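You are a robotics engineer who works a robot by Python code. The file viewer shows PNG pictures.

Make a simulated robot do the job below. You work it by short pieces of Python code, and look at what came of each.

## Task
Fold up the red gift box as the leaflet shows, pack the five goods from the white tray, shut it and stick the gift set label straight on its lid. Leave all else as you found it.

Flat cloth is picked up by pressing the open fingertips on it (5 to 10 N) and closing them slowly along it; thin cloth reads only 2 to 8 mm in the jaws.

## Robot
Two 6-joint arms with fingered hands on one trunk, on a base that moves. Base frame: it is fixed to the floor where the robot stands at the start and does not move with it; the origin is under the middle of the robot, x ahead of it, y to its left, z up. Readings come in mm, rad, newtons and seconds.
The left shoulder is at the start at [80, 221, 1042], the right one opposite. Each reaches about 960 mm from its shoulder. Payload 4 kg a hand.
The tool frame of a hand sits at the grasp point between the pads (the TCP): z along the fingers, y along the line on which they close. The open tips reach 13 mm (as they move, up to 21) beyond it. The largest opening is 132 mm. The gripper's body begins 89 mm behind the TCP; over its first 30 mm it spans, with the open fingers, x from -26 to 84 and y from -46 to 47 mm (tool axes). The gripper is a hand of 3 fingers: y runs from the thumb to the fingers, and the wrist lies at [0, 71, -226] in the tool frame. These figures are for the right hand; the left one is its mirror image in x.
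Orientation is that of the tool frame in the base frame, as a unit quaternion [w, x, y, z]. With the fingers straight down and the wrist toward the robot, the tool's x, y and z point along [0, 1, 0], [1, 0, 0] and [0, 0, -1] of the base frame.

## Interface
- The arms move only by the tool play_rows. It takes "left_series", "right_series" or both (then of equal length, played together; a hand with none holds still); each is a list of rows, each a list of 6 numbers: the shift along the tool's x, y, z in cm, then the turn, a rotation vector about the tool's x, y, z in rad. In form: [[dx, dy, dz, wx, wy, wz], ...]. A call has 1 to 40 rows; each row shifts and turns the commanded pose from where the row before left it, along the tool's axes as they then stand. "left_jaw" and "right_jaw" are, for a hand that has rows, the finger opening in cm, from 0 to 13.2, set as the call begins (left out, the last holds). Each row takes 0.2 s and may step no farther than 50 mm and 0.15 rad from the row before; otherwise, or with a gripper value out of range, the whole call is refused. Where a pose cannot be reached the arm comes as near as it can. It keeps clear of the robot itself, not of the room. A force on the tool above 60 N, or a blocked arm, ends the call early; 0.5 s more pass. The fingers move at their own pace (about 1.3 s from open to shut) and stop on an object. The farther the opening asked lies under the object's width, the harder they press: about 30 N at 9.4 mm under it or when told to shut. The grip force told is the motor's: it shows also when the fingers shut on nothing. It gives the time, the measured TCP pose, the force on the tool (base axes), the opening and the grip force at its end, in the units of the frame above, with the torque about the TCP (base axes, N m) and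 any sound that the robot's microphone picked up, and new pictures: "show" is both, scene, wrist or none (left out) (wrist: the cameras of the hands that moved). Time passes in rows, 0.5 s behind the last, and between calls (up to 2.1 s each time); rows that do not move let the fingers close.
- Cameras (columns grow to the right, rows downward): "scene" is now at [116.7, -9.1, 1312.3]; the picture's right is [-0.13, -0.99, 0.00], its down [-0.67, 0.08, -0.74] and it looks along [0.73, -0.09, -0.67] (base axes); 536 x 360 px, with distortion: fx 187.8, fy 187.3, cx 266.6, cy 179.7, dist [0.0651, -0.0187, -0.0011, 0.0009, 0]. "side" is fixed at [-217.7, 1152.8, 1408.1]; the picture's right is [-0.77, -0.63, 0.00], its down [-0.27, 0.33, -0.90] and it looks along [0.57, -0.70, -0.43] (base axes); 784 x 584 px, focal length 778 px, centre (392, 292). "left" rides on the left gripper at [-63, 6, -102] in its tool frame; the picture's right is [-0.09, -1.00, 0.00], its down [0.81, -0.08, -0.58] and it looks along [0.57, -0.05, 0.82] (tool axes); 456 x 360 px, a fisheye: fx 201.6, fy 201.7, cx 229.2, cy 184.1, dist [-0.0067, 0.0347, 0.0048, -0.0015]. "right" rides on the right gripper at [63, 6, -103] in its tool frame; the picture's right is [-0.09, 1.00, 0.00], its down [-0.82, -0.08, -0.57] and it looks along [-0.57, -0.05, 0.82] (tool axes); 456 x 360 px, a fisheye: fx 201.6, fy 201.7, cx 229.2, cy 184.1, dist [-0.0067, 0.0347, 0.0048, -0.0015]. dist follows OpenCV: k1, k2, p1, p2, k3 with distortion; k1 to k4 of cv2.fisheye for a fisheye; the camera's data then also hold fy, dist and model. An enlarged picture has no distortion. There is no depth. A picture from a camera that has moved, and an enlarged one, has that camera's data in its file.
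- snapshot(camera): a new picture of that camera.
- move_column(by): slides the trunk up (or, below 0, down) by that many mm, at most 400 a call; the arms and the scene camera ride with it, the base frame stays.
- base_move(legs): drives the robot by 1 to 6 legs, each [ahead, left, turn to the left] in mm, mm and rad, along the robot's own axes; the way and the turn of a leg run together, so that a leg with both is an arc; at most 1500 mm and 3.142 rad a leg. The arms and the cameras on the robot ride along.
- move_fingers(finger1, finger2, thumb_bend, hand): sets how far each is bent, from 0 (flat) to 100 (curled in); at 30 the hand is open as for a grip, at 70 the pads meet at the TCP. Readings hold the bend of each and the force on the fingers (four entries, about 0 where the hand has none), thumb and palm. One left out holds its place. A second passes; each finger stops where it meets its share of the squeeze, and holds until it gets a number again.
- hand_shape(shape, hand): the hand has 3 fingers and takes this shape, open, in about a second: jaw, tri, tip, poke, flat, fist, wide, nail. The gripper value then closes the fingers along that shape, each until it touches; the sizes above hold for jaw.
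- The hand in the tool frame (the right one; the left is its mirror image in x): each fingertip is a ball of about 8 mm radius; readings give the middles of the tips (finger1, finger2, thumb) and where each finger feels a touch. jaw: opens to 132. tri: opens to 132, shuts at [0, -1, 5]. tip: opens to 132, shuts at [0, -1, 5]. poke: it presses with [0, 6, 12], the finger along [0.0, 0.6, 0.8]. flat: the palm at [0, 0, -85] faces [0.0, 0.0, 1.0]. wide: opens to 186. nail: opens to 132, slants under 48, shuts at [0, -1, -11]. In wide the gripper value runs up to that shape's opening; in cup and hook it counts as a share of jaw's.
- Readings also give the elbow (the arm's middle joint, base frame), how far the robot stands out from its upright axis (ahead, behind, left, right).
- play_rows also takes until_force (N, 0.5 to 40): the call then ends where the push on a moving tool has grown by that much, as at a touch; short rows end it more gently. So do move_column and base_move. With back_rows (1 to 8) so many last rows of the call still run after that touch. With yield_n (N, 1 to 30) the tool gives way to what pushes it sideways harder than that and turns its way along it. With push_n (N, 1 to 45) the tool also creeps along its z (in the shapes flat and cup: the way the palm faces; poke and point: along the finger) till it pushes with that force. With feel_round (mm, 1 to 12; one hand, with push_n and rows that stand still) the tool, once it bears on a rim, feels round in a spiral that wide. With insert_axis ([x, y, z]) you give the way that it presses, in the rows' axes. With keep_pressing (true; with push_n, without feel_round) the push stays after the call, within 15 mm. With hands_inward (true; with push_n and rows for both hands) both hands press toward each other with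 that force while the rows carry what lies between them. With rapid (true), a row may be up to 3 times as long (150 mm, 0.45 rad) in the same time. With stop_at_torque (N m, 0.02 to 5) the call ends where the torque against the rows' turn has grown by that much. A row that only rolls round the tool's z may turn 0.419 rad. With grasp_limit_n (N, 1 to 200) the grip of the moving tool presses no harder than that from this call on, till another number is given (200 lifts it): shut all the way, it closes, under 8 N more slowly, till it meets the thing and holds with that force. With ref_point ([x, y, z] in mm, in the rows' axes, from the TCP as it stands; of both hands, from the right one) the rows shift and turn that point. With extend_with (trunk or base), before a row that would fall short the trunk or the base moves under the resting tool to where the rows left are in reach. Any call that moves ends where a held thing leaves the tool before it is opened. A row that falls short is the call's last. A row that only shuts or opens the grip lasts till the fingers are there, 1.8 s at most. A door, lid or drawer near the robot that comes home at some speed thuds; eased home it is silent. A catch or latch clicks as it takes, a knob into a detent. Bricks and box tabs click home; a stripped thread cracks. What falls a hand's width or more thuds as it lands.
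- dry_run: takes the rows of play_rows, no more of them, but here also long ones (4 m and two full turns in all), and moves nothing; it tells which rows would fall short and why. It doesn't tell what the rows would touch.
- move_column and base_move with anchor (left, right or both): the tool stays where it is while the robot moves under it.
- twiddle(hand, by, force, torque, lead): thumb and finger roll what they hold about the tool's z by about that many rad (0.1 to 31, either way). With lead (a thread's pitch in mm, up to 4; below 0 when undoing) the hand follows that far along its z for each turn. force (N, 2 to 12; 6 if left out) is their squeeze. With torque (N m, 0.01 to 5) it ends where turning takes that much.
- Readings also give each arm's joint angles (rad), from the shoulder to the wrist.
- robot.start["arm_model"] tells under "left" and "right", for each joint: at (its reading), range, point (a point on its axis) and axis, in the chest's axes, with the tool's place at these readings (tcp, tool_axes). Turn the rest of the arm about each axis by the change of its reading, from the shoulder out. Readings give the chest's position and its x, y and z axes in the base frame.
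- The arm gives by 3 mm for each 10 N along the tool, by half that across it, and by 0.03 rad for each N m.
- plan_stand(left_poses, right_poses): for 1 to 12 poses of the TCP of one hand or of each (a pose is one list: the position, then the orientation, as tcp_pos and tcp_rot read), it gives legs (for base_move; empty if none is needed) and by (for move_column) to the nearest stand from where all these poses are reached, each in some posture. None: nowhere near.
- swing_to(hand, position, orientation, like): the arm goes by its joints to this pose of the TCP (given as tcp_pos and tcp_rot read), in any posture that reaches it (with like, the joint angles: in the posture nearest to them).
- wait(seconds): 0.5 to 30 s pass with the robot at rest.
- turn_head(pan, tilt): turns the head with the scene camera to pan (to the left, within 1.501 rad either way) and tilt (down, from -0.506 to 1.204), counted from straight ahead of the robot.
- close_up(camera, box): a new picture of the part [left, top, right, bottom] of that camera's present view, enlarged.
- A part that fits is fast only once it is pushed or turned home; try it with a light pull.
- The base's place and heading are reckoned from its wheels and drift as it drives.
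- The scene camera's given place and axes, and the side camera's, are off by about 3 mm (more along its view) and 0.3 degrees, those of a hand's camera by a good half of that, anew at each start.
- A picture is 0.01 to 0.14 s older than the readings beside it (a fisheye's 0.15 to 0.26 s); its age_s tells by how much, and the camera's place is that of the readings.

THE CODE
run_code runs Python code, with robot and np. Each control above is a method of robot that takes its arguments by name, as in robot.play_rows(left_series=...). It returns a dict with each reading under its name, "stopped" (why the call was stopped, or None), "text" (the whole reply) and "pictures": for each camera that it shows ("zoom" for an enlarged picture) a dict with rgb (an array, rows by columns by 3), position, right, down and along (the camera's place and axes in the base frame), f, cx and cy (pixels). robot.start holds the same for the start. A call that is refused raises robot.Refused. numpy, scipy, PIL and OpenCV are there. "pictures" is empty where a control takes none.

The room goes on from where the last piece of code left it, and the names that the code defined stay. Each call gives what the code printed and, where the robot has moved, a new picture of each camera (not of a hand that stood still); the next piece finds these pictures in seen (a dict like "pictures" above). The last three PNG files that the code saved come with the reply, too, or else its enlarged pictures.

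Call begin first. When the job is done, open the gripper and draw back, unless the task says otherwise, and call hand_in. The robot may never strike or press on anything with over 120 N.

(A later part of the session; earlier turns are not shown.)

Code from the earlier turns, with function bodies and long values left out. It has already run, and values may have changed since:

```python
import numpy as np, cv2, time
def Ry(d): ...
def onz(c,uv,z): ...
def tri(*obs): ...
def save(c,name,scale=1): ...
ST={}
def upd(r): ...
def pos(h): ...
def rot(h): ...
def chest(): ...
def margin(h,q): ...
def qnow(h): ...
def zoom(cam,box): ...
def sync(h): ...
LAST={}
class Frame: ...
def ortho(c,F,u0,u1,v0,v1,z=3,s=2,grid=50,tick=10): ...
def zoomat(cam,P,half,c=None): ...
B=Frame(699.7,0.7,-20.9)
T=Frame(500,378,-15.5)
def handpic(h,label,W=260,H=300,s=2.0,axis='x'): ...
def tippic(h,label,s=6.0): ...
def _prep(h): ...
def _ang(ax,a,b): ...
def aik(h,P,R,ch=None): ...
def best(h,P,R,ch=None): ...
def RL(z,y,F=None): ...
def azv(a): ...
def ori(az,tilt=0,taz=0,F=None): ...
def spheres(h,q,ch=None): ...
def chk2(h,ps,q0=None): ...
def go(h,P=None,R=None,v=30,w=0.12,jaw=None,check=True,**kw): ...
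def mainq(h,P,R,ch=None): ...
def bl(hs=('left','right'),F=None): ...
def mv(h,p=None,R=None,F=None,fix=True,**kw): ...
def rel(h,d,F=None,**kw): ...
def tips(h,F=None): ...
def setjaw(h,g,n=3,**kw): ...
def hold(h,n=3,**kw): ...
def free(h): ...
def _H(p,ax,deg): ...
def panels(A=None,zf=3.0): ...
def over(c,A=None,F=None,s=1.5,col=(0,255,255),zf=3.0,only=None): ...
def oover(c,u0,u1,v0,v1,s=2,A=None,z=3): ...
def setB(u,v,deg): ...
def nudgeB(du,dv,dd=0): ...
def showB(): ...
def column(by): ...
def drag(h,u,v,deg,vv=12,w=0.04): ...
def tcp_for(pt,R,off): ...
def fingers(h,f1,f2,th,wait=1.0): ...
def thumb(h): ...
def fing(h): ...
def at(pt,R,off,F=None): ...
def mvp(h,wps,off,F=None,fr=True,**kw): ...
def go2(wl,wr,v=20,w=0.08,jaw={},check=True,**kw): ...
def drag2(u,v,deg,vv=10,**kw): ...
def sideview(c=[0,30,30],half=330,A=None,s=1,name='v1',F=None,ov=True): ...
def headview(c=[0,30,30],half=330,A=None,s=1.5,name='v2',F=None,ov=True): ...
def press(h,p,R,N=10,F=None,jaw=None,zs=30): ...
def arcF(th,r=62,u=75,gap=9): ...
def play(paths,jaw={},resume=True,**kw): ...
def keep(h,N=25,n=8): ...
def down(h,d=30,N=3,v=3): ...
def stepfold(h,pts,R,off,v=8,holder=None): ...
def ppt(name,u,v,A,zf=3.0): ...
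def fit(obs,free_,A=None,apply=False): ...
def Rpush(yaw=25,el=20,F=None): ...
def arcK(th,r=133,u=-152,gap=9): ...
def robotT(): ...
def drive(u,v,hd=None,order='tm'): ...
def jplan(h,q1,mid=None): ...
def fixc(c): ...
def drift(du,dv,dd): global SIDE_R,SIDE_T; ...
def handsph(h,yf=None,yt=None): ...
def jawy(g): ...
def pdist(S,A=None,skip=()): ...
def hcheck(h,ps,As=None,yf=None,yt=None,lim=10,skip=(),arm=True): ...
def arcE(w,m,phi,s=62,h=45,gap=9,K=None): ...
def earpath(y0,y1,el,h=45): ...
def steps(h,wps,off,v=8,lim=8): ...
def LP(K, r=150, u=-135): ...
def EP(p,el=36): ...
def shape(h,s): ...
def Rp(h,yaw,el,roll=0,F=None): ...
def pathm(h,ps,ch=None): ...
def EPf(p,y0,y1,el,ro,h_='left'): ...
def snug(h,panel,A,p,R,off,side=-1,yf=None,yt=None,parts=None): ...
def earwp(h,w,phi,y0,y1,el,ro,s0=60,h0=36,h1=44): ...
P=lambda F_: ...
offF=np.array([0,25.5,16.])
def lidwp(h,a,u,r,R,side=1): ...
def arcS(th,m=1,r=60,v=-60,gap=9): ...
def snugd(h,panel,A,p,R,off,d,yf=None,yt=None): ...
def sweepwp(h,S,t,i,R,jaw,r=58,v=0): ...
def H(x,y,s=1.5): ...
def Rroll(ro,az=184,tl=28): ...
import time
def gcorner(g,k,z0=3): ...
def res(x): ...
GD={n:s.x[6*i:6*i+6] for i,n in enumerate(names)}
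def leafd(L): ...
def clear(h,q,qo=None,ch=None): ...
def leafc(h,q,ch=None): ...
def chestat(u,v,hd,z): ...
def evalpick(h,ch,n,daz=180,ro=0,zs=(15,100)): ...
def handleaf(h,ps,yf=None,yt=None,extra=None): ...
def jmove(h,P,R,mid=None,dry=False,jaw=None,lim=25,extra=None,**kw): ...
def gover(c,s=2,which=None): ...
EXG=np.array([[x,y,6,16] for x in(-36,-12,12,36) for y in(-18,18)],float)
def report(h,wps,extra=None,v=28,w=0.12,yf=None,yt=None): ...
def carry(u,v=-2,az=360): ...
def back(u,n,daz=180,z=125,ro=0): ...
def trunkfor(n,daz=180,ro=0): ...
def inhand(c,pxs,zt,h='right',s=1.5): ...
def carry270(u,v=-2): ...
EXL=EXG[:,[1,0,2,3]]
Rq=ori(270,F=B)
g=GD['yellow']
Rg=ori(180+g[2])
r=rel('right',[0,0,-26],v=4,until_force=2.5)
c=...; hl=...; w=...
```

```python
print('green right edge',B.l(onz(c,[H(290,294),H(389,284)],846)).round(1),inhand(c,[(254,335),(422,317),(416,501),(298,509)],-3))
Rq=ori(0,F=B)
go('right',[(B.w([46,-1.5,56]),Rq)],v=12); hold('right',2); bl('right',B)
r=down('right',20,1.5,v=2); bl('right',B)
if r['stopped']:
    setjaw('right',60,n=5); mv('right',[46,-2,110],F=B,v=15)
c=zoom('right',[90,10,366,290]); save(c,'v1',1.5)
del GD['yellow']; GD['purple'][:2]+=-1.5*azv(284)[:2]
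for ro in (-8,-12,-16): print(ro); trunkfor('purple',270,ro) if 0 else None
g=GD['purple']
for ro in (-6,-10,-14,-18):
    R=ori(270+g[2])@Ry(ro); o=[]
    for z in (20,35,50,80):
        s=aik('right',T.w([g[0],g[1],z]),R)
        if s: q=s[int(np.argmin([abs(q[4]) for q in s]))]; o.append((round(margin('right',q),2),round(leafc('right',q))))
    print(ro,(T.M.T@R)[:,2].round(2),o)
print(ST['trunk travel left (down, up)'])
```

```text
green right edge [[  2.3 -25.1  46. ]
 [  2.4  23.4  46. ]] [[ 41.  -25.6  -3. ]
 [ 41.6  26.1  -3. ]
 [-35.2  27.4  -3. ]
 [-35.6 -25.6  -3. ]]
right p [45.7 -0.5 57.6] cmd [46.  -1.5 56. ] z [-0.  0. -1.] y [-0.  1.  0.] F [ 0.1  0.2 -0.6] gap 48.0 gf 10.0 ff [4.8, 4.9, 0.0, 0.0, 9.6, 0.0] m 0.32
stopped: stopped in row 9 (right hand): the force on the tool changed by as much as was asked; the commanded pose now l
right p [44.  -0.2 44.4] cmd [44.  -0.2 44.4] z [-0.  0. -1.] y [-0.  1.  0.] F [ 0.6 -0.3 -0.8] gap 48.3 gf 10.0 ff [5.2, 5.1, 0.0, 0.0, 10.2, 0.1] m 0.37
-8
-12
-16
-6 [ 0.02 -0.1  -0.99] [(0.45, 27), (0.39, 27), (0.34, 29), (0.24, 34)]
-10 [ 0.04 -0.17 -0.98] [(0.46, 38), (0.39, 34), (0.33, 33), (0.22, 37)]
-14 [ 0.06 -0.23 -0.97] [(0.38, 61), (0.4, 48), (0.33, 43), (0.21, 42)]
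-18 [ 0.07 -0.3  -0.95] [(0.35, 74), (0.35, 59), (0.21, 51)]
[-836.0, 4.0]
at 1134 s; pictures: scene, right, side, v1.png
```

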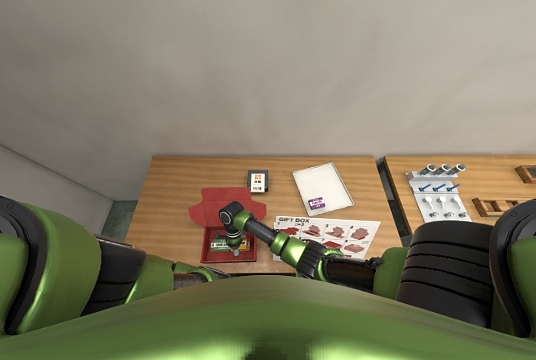

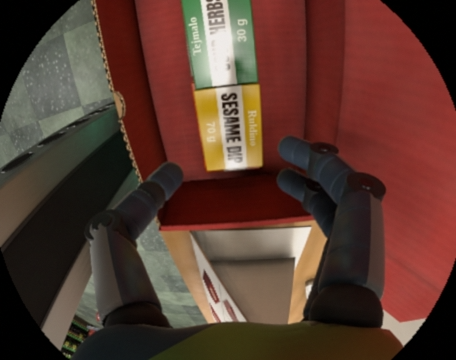

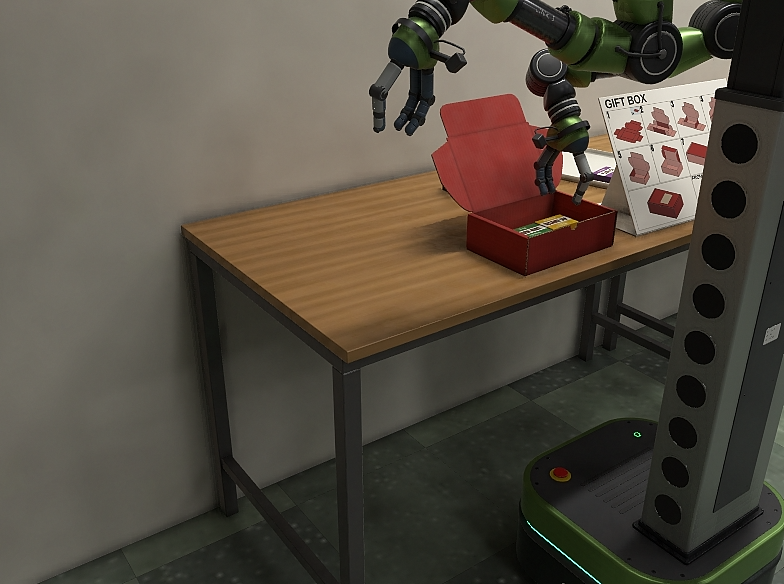

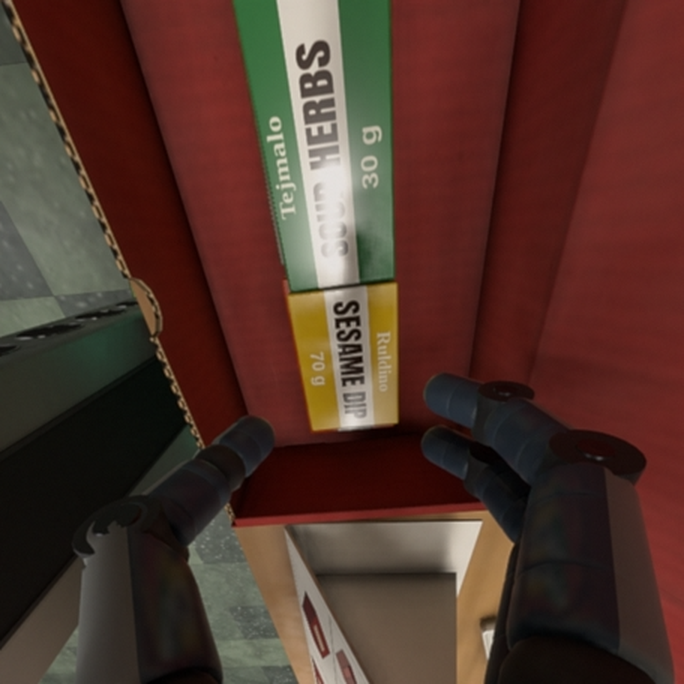

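```python
RO=-12; Rg=ori(270+g[2])@Ry(RO)
w=carry(46)[::-1][:4]+[(T.w([990,450,230]),ori(285,18,0)),(T.w([g[0]-8,g[1]+35,120]),ori(270+g[2])@Ry(-6)),(T.w([g[0]-1,g[1]+5,52]),Rg)]
c,hl,w_,ge=report('right',w,None,yf=53,yt=-55)
if c['e']<0.01 and c['room']>30 and hl>30:
    free('right'); go('right',w[:2],v=28,w=0.12); go('right',w[2:-1],v=28,w=0.12,jaw=92); mv('right',[g[0]-1,g[1]+5,52],Rg,v=15); hold('right',2); bl('right'); print(clear('right',qnow('right')))
    c=zoom('right',[100,40,356,240]); save(gover(c,2),'v1')
```

```text
near: {}
39 {'e': 0.0, 'm': 0.14, 'jump': 0.14, 'arm': 61, 'room': 41, 'q': array([ 0.26,  0.36,  0.  ,  0.8 ,  0.51, -1.68,  1.06])} hand-leaf 51 good-box 999
right p [1007.8  354.3   53.6] cmd [1006.3  352.5   52. ] z [ 0.05 -0.19 -0.98] y [0.97 0.24 0.  ] F [ 0.1 -0.3  0. ] gap 90.4 gf 0.0 ff [0.0, 0.0, 0.0, 0.0, 0.0, 0.0] m 0.31
(np.float64(311.48704560647536), np.float64(39.59475614060844))
at 1144 s; pictures: scene, right, side, v1.png
```

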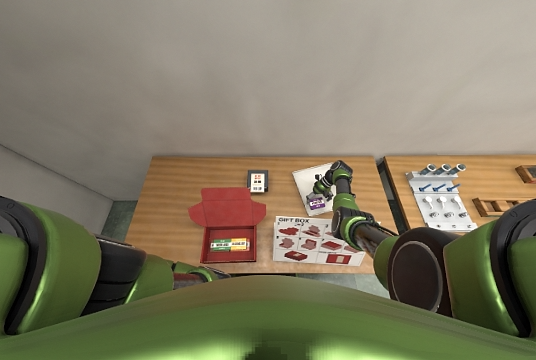

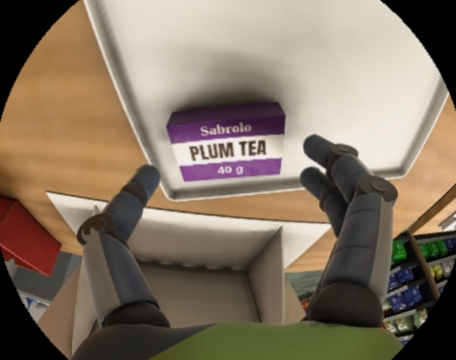

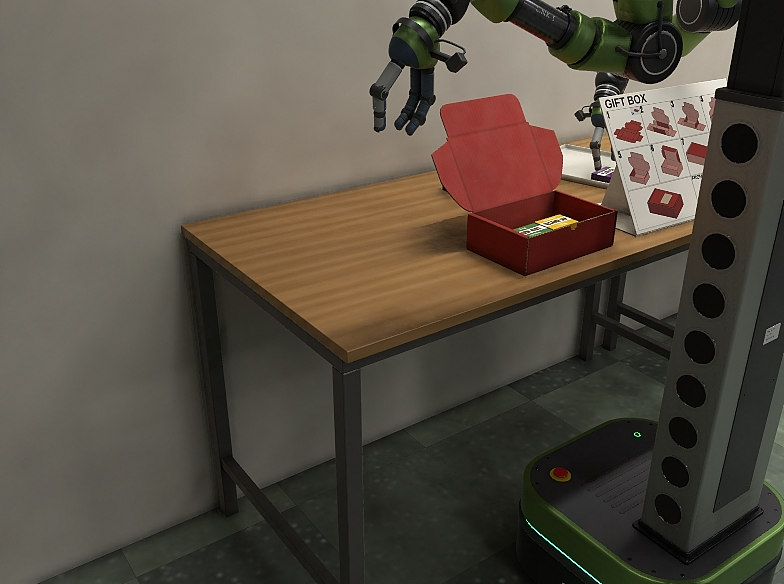

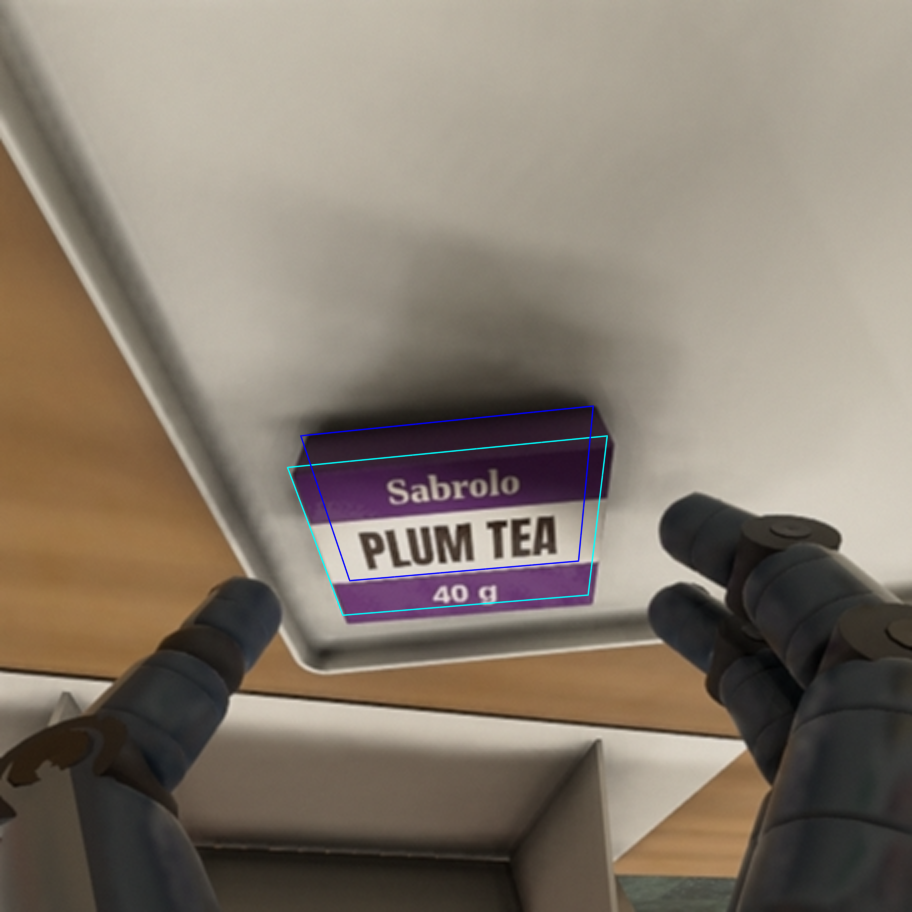

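```python
mv('right',[g[0]-0.5,g[1]+0.5,44],Rg,v=5)
r=rel('right',[0,0,-22],v=4,until_force=2.5); bl('right')
if T.l(pos('right'))[2]<25:
    if r['stopped']: rel('right',[0,0,1.5])
    setjaw('right',0,n=7,grasp_limit_n=10); bl('right'); print(ST['right_touch']); zpick=T.l(pos('right'))[2]; Rrel=ori(270+g[2]).T@rot('right')
    rel('right',[0,4,28],v=6); hold('right',2); bl('right')
    Rq=ori(270,F=B)@Rrel
    w=[(T.w([g[0]-8,g[1]+35,120]),ori(270+g[2])@Ry(-6)),(T.w([990,450,230]),ori(285,18,0))]+carry270(0)[:-1]+[(B.w([0,-6,135]),Rq)]
    c,hl,w_,ge=report('right',w,EXL)
    if c['e']<0.01 and c['room']>30 and hl>30 and ge>25 and 70<ST['right_finger_gap']<85:
        free('right'); go('right',w,v=24,w=0.1); bl('right',B)
        c=zoom('right',[90,10,366,290]); save(c,'v1',1.5)
        hcheck('right',[(B.w([0,0,z]),Rq) for z in (64,100)],None,*jawy(90),lim=25)
```

```text
right p [1006.5  348.9   22.4] cmd [1006.8  348.    22. ] z [ 0.05 -0.19 -0.98] y [0.97 0.24 0.  ] F [ 0.1  0.  -0.4] gap 90.4 gf 0.0 ff [0.1, 0.0, 0.1, 0.0, 0.0, 0.0] m 0.45
right p [1006.2  348.6   22.3] cmd [1006.8  348.    22. ] z [ 0.05 -0.2  -0.98] y [0.97 0.24 0.  ] F [-0.  -0.1 -0.1] gap 74.1 gf 9.4 ff [5.2, 5.3, 0.0, 0.0, 10.5, 0.0] m 0.45
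[[11.7, 40.7, 5.2], [-11.1, 40.3, 5.0], [0.2, -38.6, 3.7]]
right p [1007.   353.3   49.4] cmd [1006.8  352.    50. ] z [ 0.05 -0.2  -0.98] y [0.97 0.24 0.  ] F [ 0.1  0.2 -0.1] gap 74.1 gf 10.3 ff [5.4, 5.2, 0.0, 0.1, 10.6, 0.0] m 0.33
  near: {}
37 {'e': 0.0, 'm': 0.13, 'jump': 0.13, 'arm': 46, 'room': 42, 'q': array([-1.03,  0.02,  0.  ,  1.5 ,  0.58, -1.06,  2.48])} hand-leaf 50 good-box 62
right p [ -0.4  -4.  134.4] cmd [ -0.  -6. 135.] z [-0.   -0.21 -0.98] y [ 1.  0. -0.] F [ 0.1  0.3 -1.1] gap 74.1 gf 10.6 ff [5.3, 5.2, 0.0, 0.1, 10.6, 0.0] m 0.53
  near: {}
at 1163 s; pictures: scene, right, side, v1.png
```

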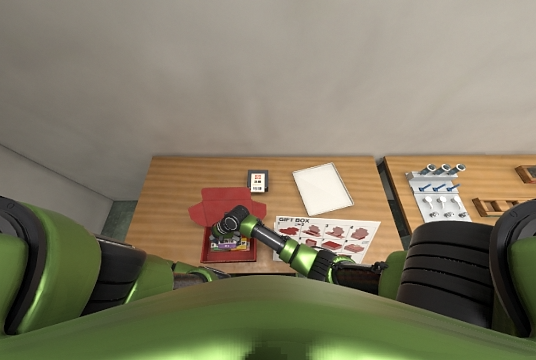

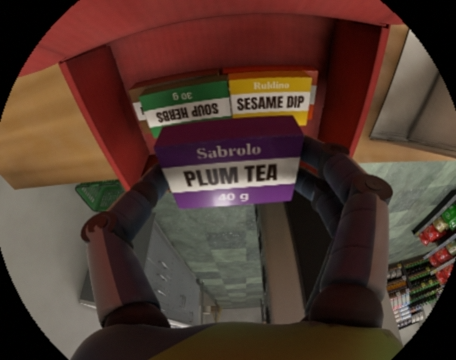

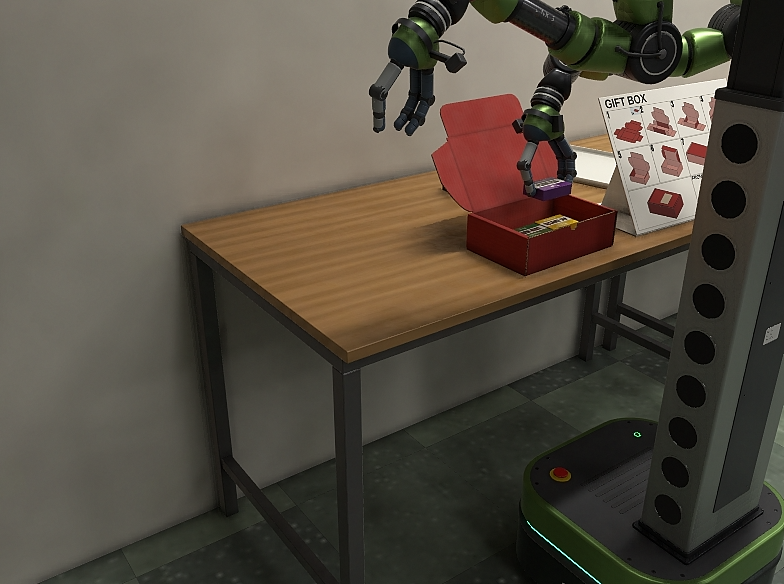

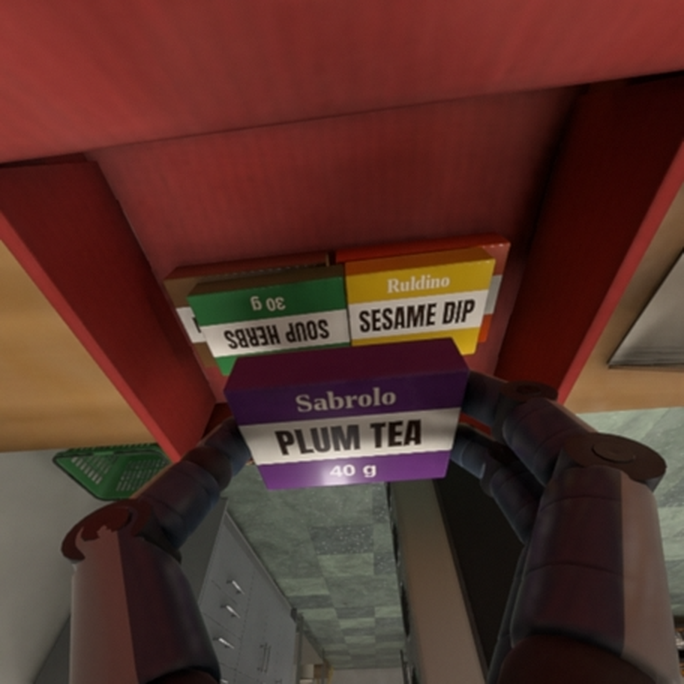

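```python
go('right',[(B.w([-38,-1,110]),Rq),(B.w([-38,-1,78]),Rq)],v=12); hold('right',2); bl('right',B)
r=down('right',22,1.5,v=2); bl('right',B)
if r['stopped']:
    setjaw('right',88,n=5); mv('right',[-38,-10,140],F=B,v=15)
c=zoom('right',[90,10,366,290]); save(c,'v1',1.5)
z=sideview([0,0,50],120,name='v3')
```

```text
right p [-38.5  -0.7  76.5] cmd [-38.  -1.  78.] z [-0.   -0.2  -0.98] y [ 1.  0. -0.] F [-0.2  0.2 -0.7] gap 74.1 gf 10.0 ff [5.3, 5.4, 0.0, 0.0, 10.6, 0.0] m 0.62
stopped: stopped in row 8 (right hand): the force on the tool changed by as much as was asked; the commanded pose now l
right p [-39.   -2.   67.3] cmd [-39.   -2.   67.3] z [-0.   -0.2  -0.98] y [ 1.  0. -0.] F [-0.6 -0.8  0.5] gap 74.1 gf 10.2 ff [5.4, 5.4, 0.1, 0.1, 10.4, 0.0] m 0.65
at 1171 s; pictures: scene, right, side, v1.png, v3.png
```

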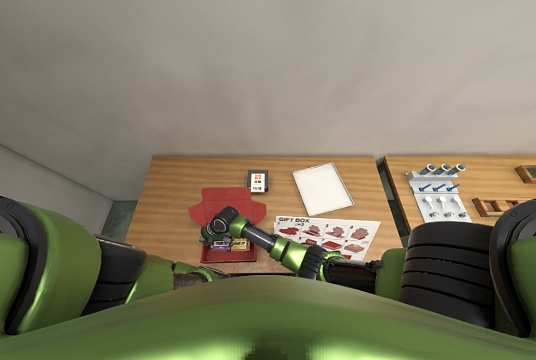

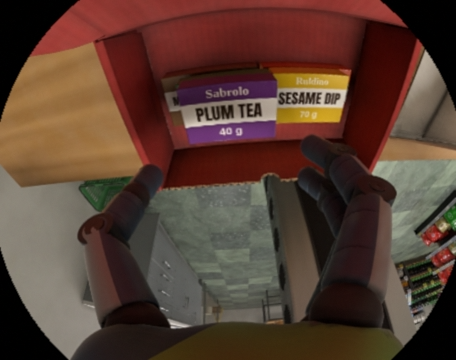

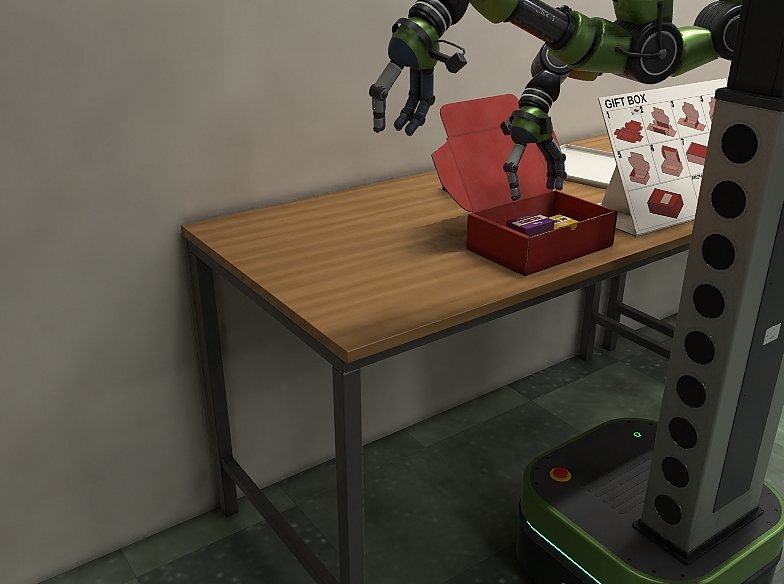

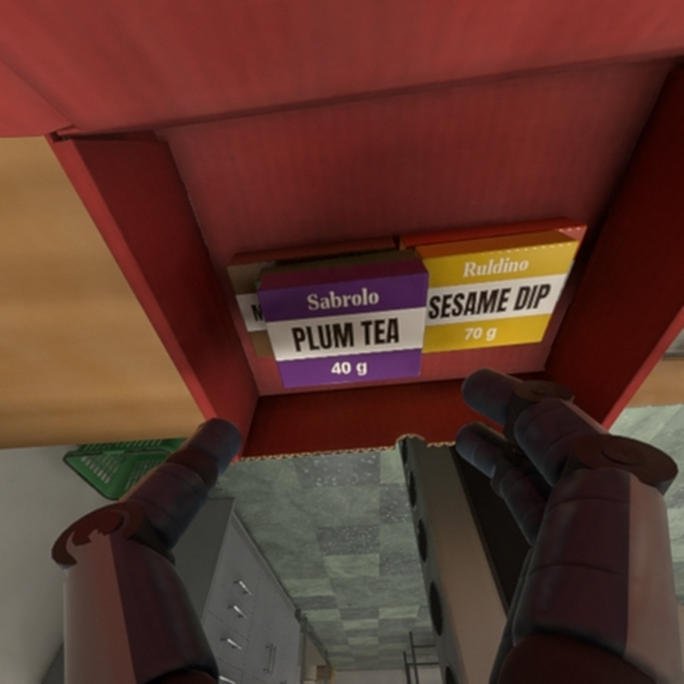

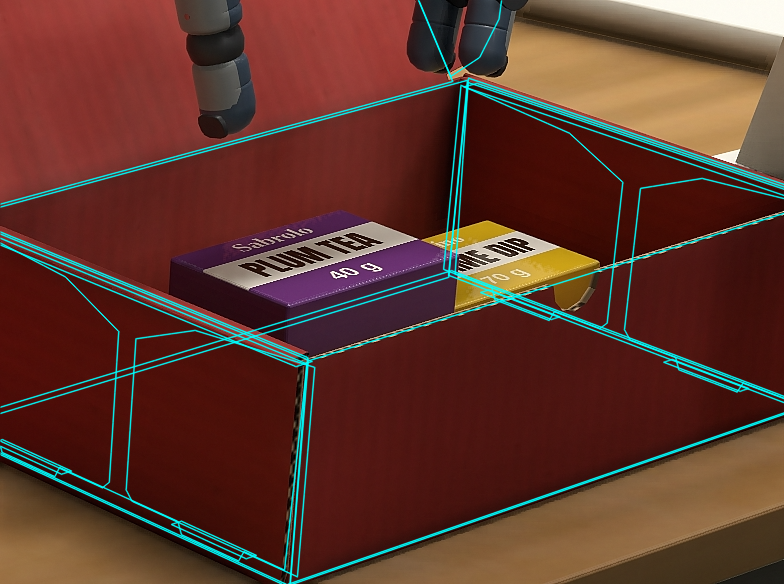

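```python
zs=fixc(LAST['side'])
for nm,a,b in [('pBL',(171,259),(257,291)),('pBR',(330,211),(429,271)),('pFR',(452,255),(421,375)),('pFL',(289,305),(284,388)),('rimFL',(318,356),(243,460)),('yBR',(489,221),(580,241)),('yFR',(599,259),(541,343))]:
    p,e=tri((zs,a),(c,H(*b))); print(nm,B.l(p).round(1),e)
```

```text
pBL [-77.4  24.3  69.5] [1.2, 1.2]
pBR [ 1.6 26.4 69.7] [2.8, 2.8]
pFR [  2.5 -28.2  70.3] [2.8, 2.8]
pFL [-77.6 -30.3  70.3] [1.4, 1.4]
rimFL [-118.3  -81.9   78.6] [1.3, 1.3]
yBR [79.5 25.1 49.5] [1.3, 1.3]
yFR [ 78.3 -26.5  51.5] [1.9, 1.9]
at 1171 s; pictures: none, as the robot has not moved
```

```python
w=[(B.w([0,-40,230]),ori(275,12,50,B)),(T.w([690,150,360]),ori(285,25,45))]
c,hl,w_,ge=report('right',w); free('right'); go('right',w,jaw=45)
drive(600,-420,0); r=upd(robot.turn_head(pan=0,tilt=0.95))
P=T.w([820,-20,330]); R=ori(120,25,0)
ps=jmove('right',P,R,dry=True); print([T.l(p).round() for p,_ in ps[::6]])
bl()
```

```text
near: {}
12 {'e': 0.0, 'm': 0.05, 'jump': 0.17, 'arm': 21, 'room': 125, 'q': array([-0.72, -0.49,  0.  ,  2.51,  0.67, -1.29,  1.95])} hand-leaf 72 good-box 999
drive None [ 594.5 -421.9   -0.2]
right 39 rows; clear arm 130 room 263 tcp range [ 571. -139.  330.] [820.  21. 417.]
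{'e': 0.0, 'm': 0.05, 'jump': 0.1, 'arm': 136, 'room': 264, 'q': array([-0.3 , -0.47,  0.  ,  2.4 , -0.82, -1.38, -1.73])} hand-leaf 183
  near: {}
[array([ 571., -139.,  361.]), array([605., -60., 377.]), array([629.,  -8., 404.]), array([645.,  16., 417.]), array([667.,  20., 398.]), array([717.,  11., 361.]), array([793., -11., 333.])]
left p [   1.5 -251.1  326.3] cmd [   0.9 -252.7  327. ] z [-0.24  0.14 -0.96] y [ 0.94  0.27 -0.2 ] F [0.9 0.  0.2] gap 45.7 gf 0.0 ff [0.1, 0.1, 0.0, 0.1, 0.0, 0.1] m 0.27
right p [ 564.2 -155.6  359.8] cmd [ 563.2 -155.1  359.3] z [-0.3   0.3  -0.91] y [ 0.93  0.29 -0.21] F [-0.8 -0.2  0. ] gap 46.1 gf 0.1 ff [0.0, 0.1, 0.0, 0.0, 0.1, 0.0] m 0.05
at 1177 s; pictures: scene, right, left, side
```

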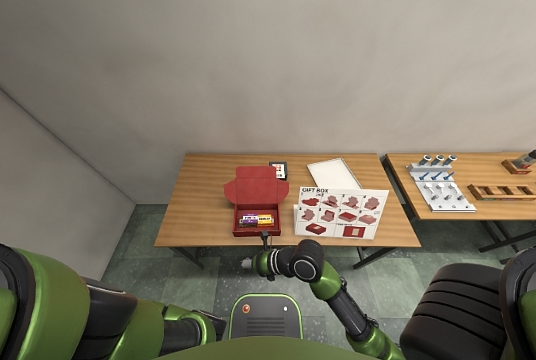

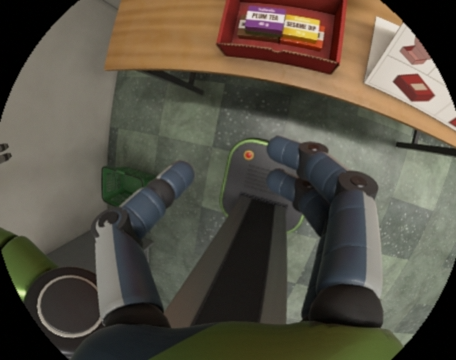

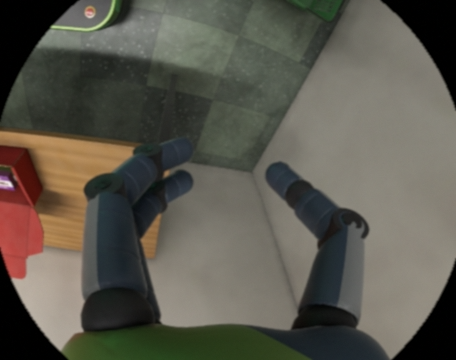

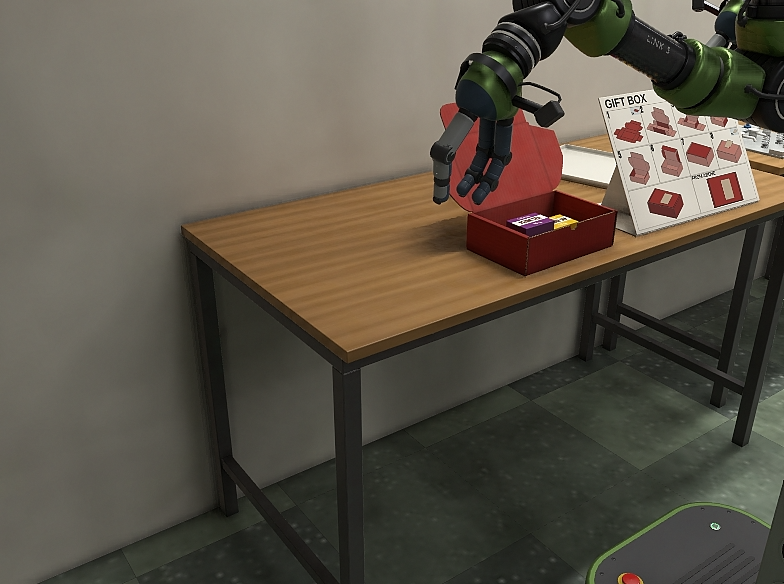

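```python
jmove('right',P,R)
Bsave=(B.O.copy(),B.deg)
src='''
def lamf(phi,l0=-37,d=55,s=75,p0=0):
    M=min(0.15,0.018+0.0037*max(phi-p0,0)); m=M*s*np.cos(np.radians(phi))/d
    return l0+np.sign(m)*max(0,abs(m)-0.02)/0.0061*0.8
def flapwp(h,phi,R,lam,d=52,s=82):
    m='R' if h=='right' else 'L'; sg=1 if m=='R' else -1; A={'f'+m:phi,'lid':lam}
    return ppt('f'+m,sg*(115.5+d),158+s,A,1.5-9),A
def handclear(h,P,R,A,target):
    Hs,N=handsph(h); S=np.c_[B.l(P+Hs[:,:3]@R.T),Hs[:,3]]; tip=np.array([n=='fingtip' for n in N]); rest=np.array([n not in('fingtip','fing2') for n in N])
    D=pdist(S,A); Dt=pdist(S[tip],A)[target][0]; Dr=pdist(S[rest],A)[target][0]
    oth=min((d,k,N[i]) for k,(d,i) in D.items() if k!=target)
    return Dr-Dt,oth,min(S[:,2]-S[:,3])
'''
open('lib27.py','w').write(src); exec(src)
print([round(lamf(p)) for p in (0,20,36,60,90,122)])
setB(390,130,0); FLAT['right']=True; t0=time.time(); res_=[]
phis=[0,35,65,95,123]
for y0,y1 in [(-45,0),(-30,0),(-30,20),(-15,20),(0,20),(0,40),(-15,0)]:
  for el in (0,15,30,45):
    for ro in (0,45,90):
        ps=[];cl=[]
        for p in phis:
            R=Rp('right',y0+(y1-y0)*p/123,el,ro); pt,A=flapwp('right',p,R,lamf(p)); P=B.w(pt)-R@offF; ps.append((P,R)); cl.append(handclear('right',P,R,A,'fR'))
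        c=min(min(x[0]+5,x[1][0]) for x in cl)
        if c<0: continue
        for D in (400,470,540):
          for zc in (1300,1400,1500):
            ch=chestat(390,130-D,0,zc); m,Q=pathm('right',ps,ch)
            if m>0.15: res_.append((round(c),m,round(min(leafc('right',q,ch) for q in Q)),y0,y1,el,ro,D,zc))
FLAT['right']=False; B.set(Bsave[0][0],Bsave[0][1],Bsave[1])
res_.sort(key=lambda t:-min(t[0]*4,t[1]*120,t[2]))
for r in res_[:20]: print(r)
print(len(res_),time.time()-t0)
```

```text
right 39 rows; clear arm 130 room 263 tcp range [ 571. -139.  330.] [820.  21. 417.]
{'e': 0.0, 'm': 0.05, 'jump': 0.1, 'arm': 136, 'room': 264, 'q': array([-0.3 , -0.47,  0.  ,  2.4 , -0.82, -1.38, -1.73])} hand-leaf 183
  near: {}
[-36, -24, -18, -26, -37, -49]
(7, 0.25, 53, -30, 0, 45, 90, 470, 1500)
(7, 0.23, 55, -30, 20, 45, 90, 470, 1500)
(13, 0.21, 31, -30, 0, 30, 90, 400, 1500)
(13, 0.2, 45, -45, 0, 30, 90, 400, 1500)
(6, 0.23, 41, -15, 20, 45, 90, 470, 1500)
(6, 0.25, 47, -15, 0, 45, 90, 470, 1500)
(6, 0.19, 41, -15, 20, 45, 90, 400, 1500)
(8, 0.18, 56, -45, 0, 45, 90, 400, 1500)
(7, 0.18, 53, -30, 0, 45, 90, 400, 1500)
(7, 0.18, 55, -30, 20, 45, 90, 400, 1500)
(6, 0.18, 47, -15, 0, 45, 90, 400, 1500)
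(9, 0.31, 20, -15, 0, 30, 90, 470, 1500)
(13, 0.22, 19, -30, 20, 30, 90, 400, 1500)
(9, 0.22, 18, -15, 0, 30, 90, 400, 1500)
(4, 0.19, 36, 0, 20, 45, 90, 400, 1500)
(4, 0.23, 36, 0, 20, 45, 90, 470, 1500)
(4, 0.31, 36, 0, 20, 45, 90, 540, 1500)
(4, 0.2, 39, 0, 40, 45, 90, 400, 1500)
(4, 0.23, 39, 0, 40, 45, 90, 470, 1500)
(4, 0.29, 39, 0, 40, 45, 90, 540, 1500)
161 13.311103105545044
at 1186 s; pictures: scene, right, side
```

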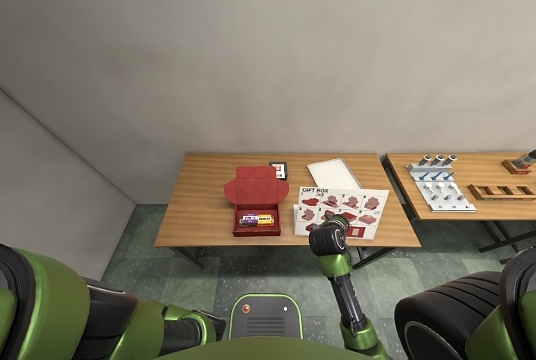

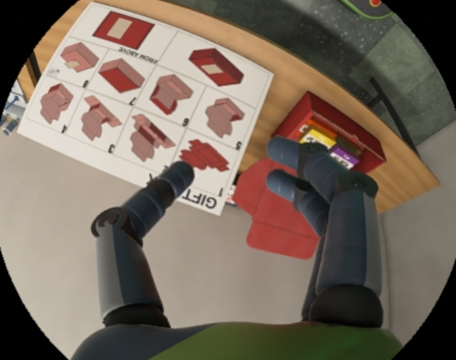

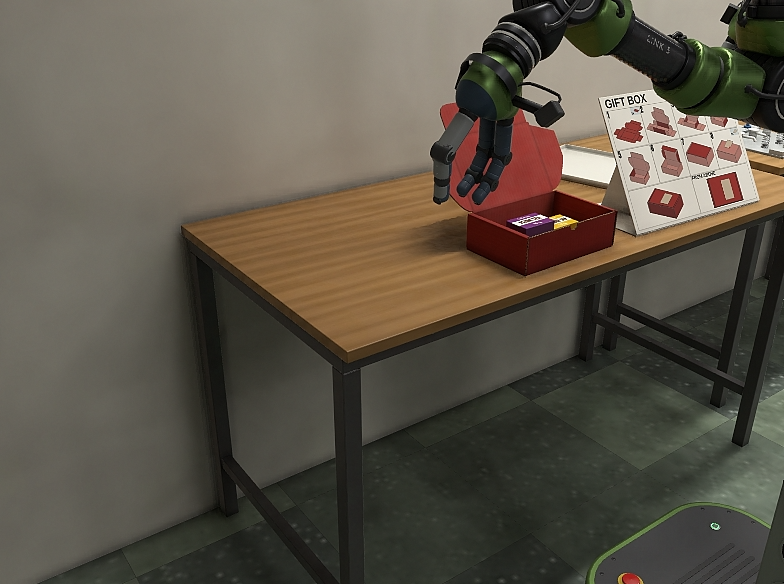

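```python
src='''
def handclear(h,P,R,A,target,yf=None,yt=None,part='fing'):
    Hs,N=handsph(h,yf,yt); S=np.c_[B.l(P+Hs[:,:3]@R.T),Hs[:,3]]; tip=np.array([n==part+'tip' for n in N]); rest=np.array([n not in(part+'tip',part+'2') for n in N]); dl=np.array([n==part+'2' for n in N])
    D=pdist(S,A); oth=[k for k in D if k!=target]; Dt=pdist(S[tip],A,oth)[target][0]; Dr=pdist(S[rest],A,oth)[target][0]; Dd=pdist(S[dl],A,oth)[target][0]
    o=min((d,k,N[i]) for k,(d,i) in D.items() if k!=target)
    return Dr-Dt,o,Dd-Dt
'''
open('lib28.py','w').write(src); exec(src)
setB(290,130,0); t0=time.time(); res_=[]
for part,yf,yt,off,rolls in (('fing',24.5,-96,np.array([0,24.5,6]),(150,180,120)),('thumb',98,-25,np.array([0,-25,4]),(0,30,-30))):
 for y0,y1 in [(15,15),(15,45),(30,30),(30,60),(45,45),(0,40)]:
  for el in (10,25,40):
    for ro in rolls:
        ps=[];cl=[]
        for p in phis:
            R=Rp('right',y0+(y1-y0)*p/123,el,ro); pt,A=flapwp('right',p,R,lamf(p)); P=B.w(pt)-R@off; ps.append((P,R)); cl.append(handclear('right',P,R,A,'fR',yf,yt,part))
        c=min(min(x[0]+3,x[1][0]) for x in cl); dd=min(x[2] for x in cl)
        if c<3: continue
        for D in (470,540):
          for zc in (1400,1500,1580):
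            ch=chestat(290,130-D,0,zc); m,Q=pathm('right',ps,ch)
            if m>0.15: res_.append((round(c),round(dd,1),m,round(min(leafc('right',q,ch) for q in Q)),part,y0,y1,el,ro,D,zc))
B.set(Bsave[0][0],Bsave[0][1],Bsave[1])
res_.sort(key=lambda t:-min(t[0]*4,t[2]*120,t[3],60+15*t[1]))
for r in res_[:25]: print(r)
print(len(res_),time.time()-t0)
```

```text
(13, np.float64(0.9), 0.56, 59, 'thumb', 15, 15, 10, 30, 470, 1400)
(13, np.float64(0.9), 0.53, 59, 'thumb', 15, 15, 10, 30, 540, 1400)
(13, np.float64(0.9), 0.53, 59, 'thumb', 15, 45, 10, 30, 470, 1400)
(13, np.float64(0.9), 0.53, 59, 'thumb', 15, 45, 10, 30, 540, 1400)
(13, np.float64(1.3), 0.44, 57, 'thumb', 0, 40, 25, 30, 470, 1400)
(12, np.float64(0.4), 0.62, 50, 'thumb', 15, 15, 10, 0, 540, 1500)
(13, np.float64(1.3), 0.4, 57, 'thumb', 0, 40, 25, 30, 540, 1400)
(11, np.float64(-0.1), 0.59, 95, 'thumb', 15, 15, 25, 30, 470, 1400)
(11, np.float64(-0.1), 0.47, 95, 'thumb', 15, 15, 25, 30, 470, 1500)
(11, np.float64(-0.1), 0.68, 95, 'thumb', 15, 15, 25, 30, 540, 1400)
(11, np.float64(-0.1), 0.45, 95, 'thumb', 15, 15, 25, 30, 540, 1500)
(11, np.float64(-0.1), 0.43, 95, 'thumb', 15, 45, 25, 30, 470, 1400)
(11, np.float64(-0.1), 0.47, 95, 'thumb', 15, 45, 25, 30, 470, 1500)
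(11, np.float64(-0.1), 0.62, 95, 'thumb', 15, 45, 25, 30, 540, 1400)
(11, np.float64(-0.1), 0.45, 95, 'thumb', 15, 45, 25, 30, 540, 1500)
(10, np.float64(-1.0), 0.58, 112, 'thumb', 30, 30, 10, 30, 470, 1400)
(10, np.float64(-1.0), 0.48, 112, 'thumb', 30, 30, 10, 30, 470, 1500)
(10, np.float64(-1.0), 0.76, 112, 'thumb', 30, 30, 10, 30, 540, 1400)
(10, np.float64(-1.0), 0.46, 112, 'thumb', 30, 30, 10, 30, 540, 1500)
(10, np.float64(-1.0), 0.48, 112, 'thumb', 30, 60, 10, 30, 470, 1400)
(10, np.float64(-1.0), 0.48, 112, 'thumb', 30, 60, 10, 30, 470, 1500)
(10, np.float64(-1.0), 0.64, 112, 'thumb', 30, 60, 10, 30, 540, 1400)
(10, np.float64(-1.0), 0.46, 112, 'thumb', 30, 60, 10, 30, 540, 1500)
(9, np.float64(0.4), 0.43, 109, 'thumb', 0, 40, 40, 30, 470, 1400)
(9, np.float64(0.4), 0.34, 109, 'thumb', 0, 40, 40, 30, 470, 1500)
164 11.880016803741455
at 1186 s; pictures: none, as the robot has not moved
```

```python
column(1500-chest()[0][2])
RsL=ori(270,12,0,B)
w=[(T.w([250,-20,260]),ori(275,14,20)),(B.w([-124,-5,150]),RsL)]; c,hl,w_,ge=report('left',w)
free('left'); go('left',w); hold('left',2); bl('left',B)
c=zoom('left',[60,0,400,300]); save(over(c,s=1.5),'v1'); wl_=c
headview([0,30,60],220)
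```

```text
near: {}
22 {'e': 0.0, 'm': 0.16, 'jump': 0.1, 'arm': 236, 'room': 219, 'q': array([-0.28,  0.12,  0.  ,  1.66, -0.74, -1.77, -1.35])} hand-leaf 254 good-box 999
left p [-127.4   -2.9  151.8] cmd [-124.   -5.  150.] z [ 0.    0.21 -0.98] y [1. 0. 0.] F [-0.   0.  -0.1] gap 45.7 gf 0.0 ff [0.0, 0.0, 0.0, 0.0, 0.0, 0.1] m 0.23
at 1193 s; pictures: scene, right, left, side, v1.png, v2.png
```

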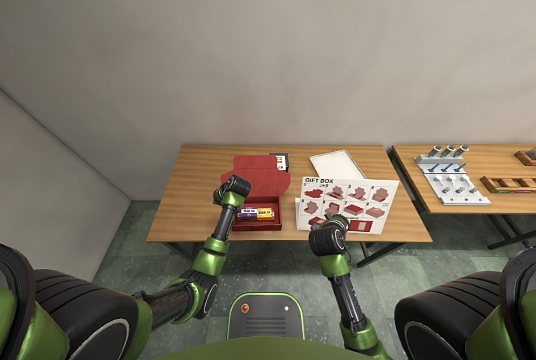

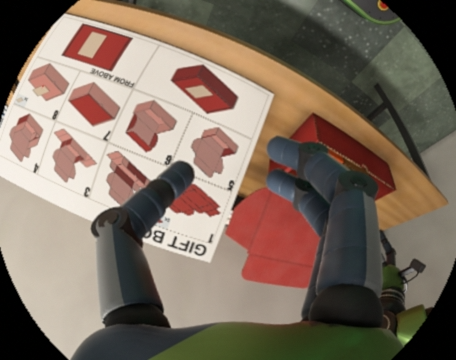

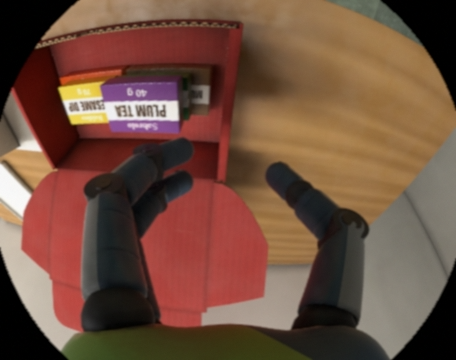

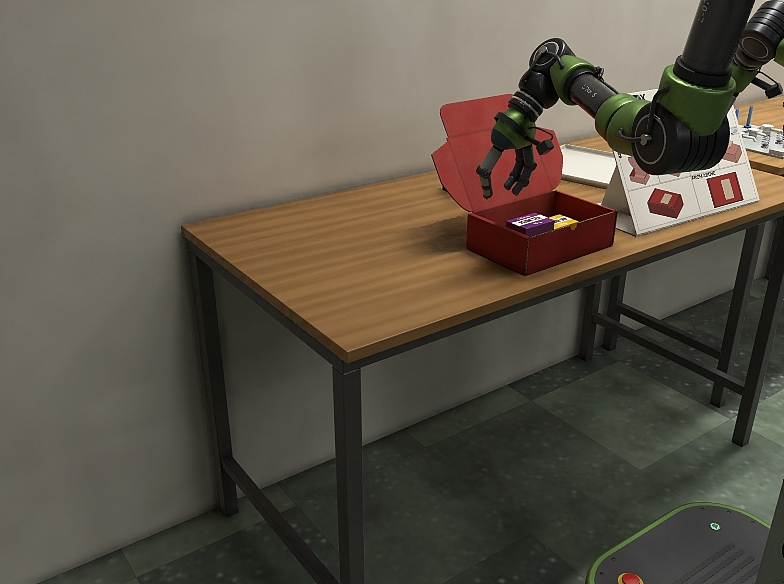

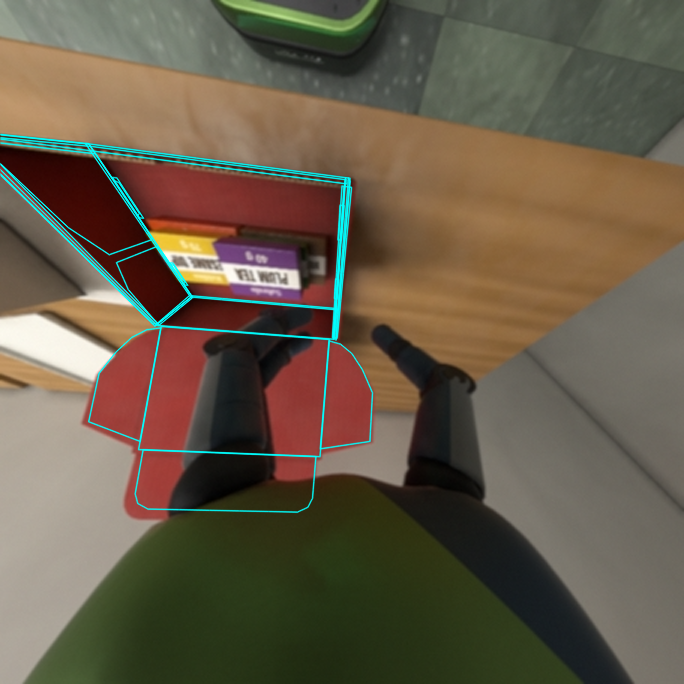

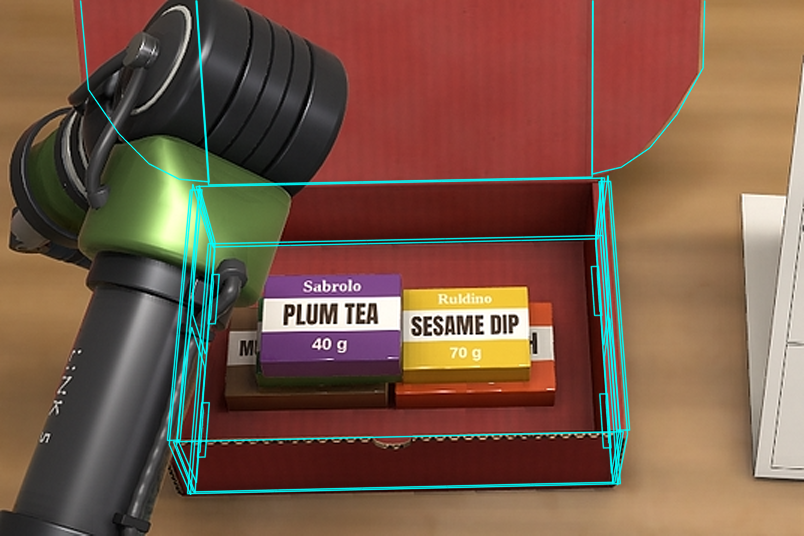

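```python
nudgeB(-1,-0.5); RsL=ori(270,6,0,B)
mv('left',[([-123.5,-3,110],RsL)],F=B,jaw=26,v=15); hold('left',2); mv('left',[-123.5,-3,100],F=B,v=5); bl('left',B)
r=rel('left',[0,0,-29],v=5,until_force=2); bl('left',B); print(tips('left',B).round(1))
if not r['stopped']:
    setjaw('left',0,n=6,grasp_limit_n=28); bl('left',B); sync('left')
    drag('left',420,127,0.6,vv=7); bl('left',B)
    drag('left',295,130,0,vv=7); bl('left',B)
headview([0,30,60],220); sideview([0,30,60],220)
```

```text
left p [-122.1   -2.6   99.6] cmd [-123.5   -3.   100. ] z [-0.    0.1  -0.99] y [ 1.  0. -0.] F [-0.7  0.6 -0.2] gap 26.3 gf 0.1 ff [0.0, 0.0, 0.0, 0.1, 0.0, 0.1] m 0.27
left p [-121.2   -3.5   70.3] cmd [-123.5   -3.    71. ] z [-0.    0.1  -0.99] y [ 1.  0. -0.] F [ 0.7 -0.1  0.2] gap 26.3 gf 0.0 ff [0.0, 0.0, 0.0, 0.0, 0.0, 0.0] m 0.34
[[-100.1  -14.7   63.7]
 [-102.     8.3   67. ]
 [-143.5   -2.9   66.3]]
left p [-122.    -2.8   71.3] cmd [-123.5   -3.    71. ] z [-0.    0.1  -0.99] y [ 1.  0. -0.] F [-0.2 -0.4  0.1] gap 7.5 gf 28.3 ff [12.0, 13.3, 0.0, 0.1, 25.3, 0.0] m 0.34
left p [-121.    -2.9   70. ] cmd [-122.    -2.8   71.3] z [ 0.    0.1  -0.99] y [1. 0. 0.] F [ 1.1 -0.9  0. ] gap 7.5 gf 28.2 ff [12.5, 13.5, 0.0, 0.0, 24.9, 0.1] m 0.52
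left p [-120.9   -1.3   71.3] cmd [-122.    -2.8   71.3] z [-0.    0.11 -0.99] y [ 1.  0. -0.] F [ 0.2 -0.  -0.4] gap 7.6 gf 27.7 ff [12.9, 13.6, 0.0, 0.1, 25.5, 0.1] m 0.72
at 1209 s; pictures: scene, left, side, v2.png, v1.png
```

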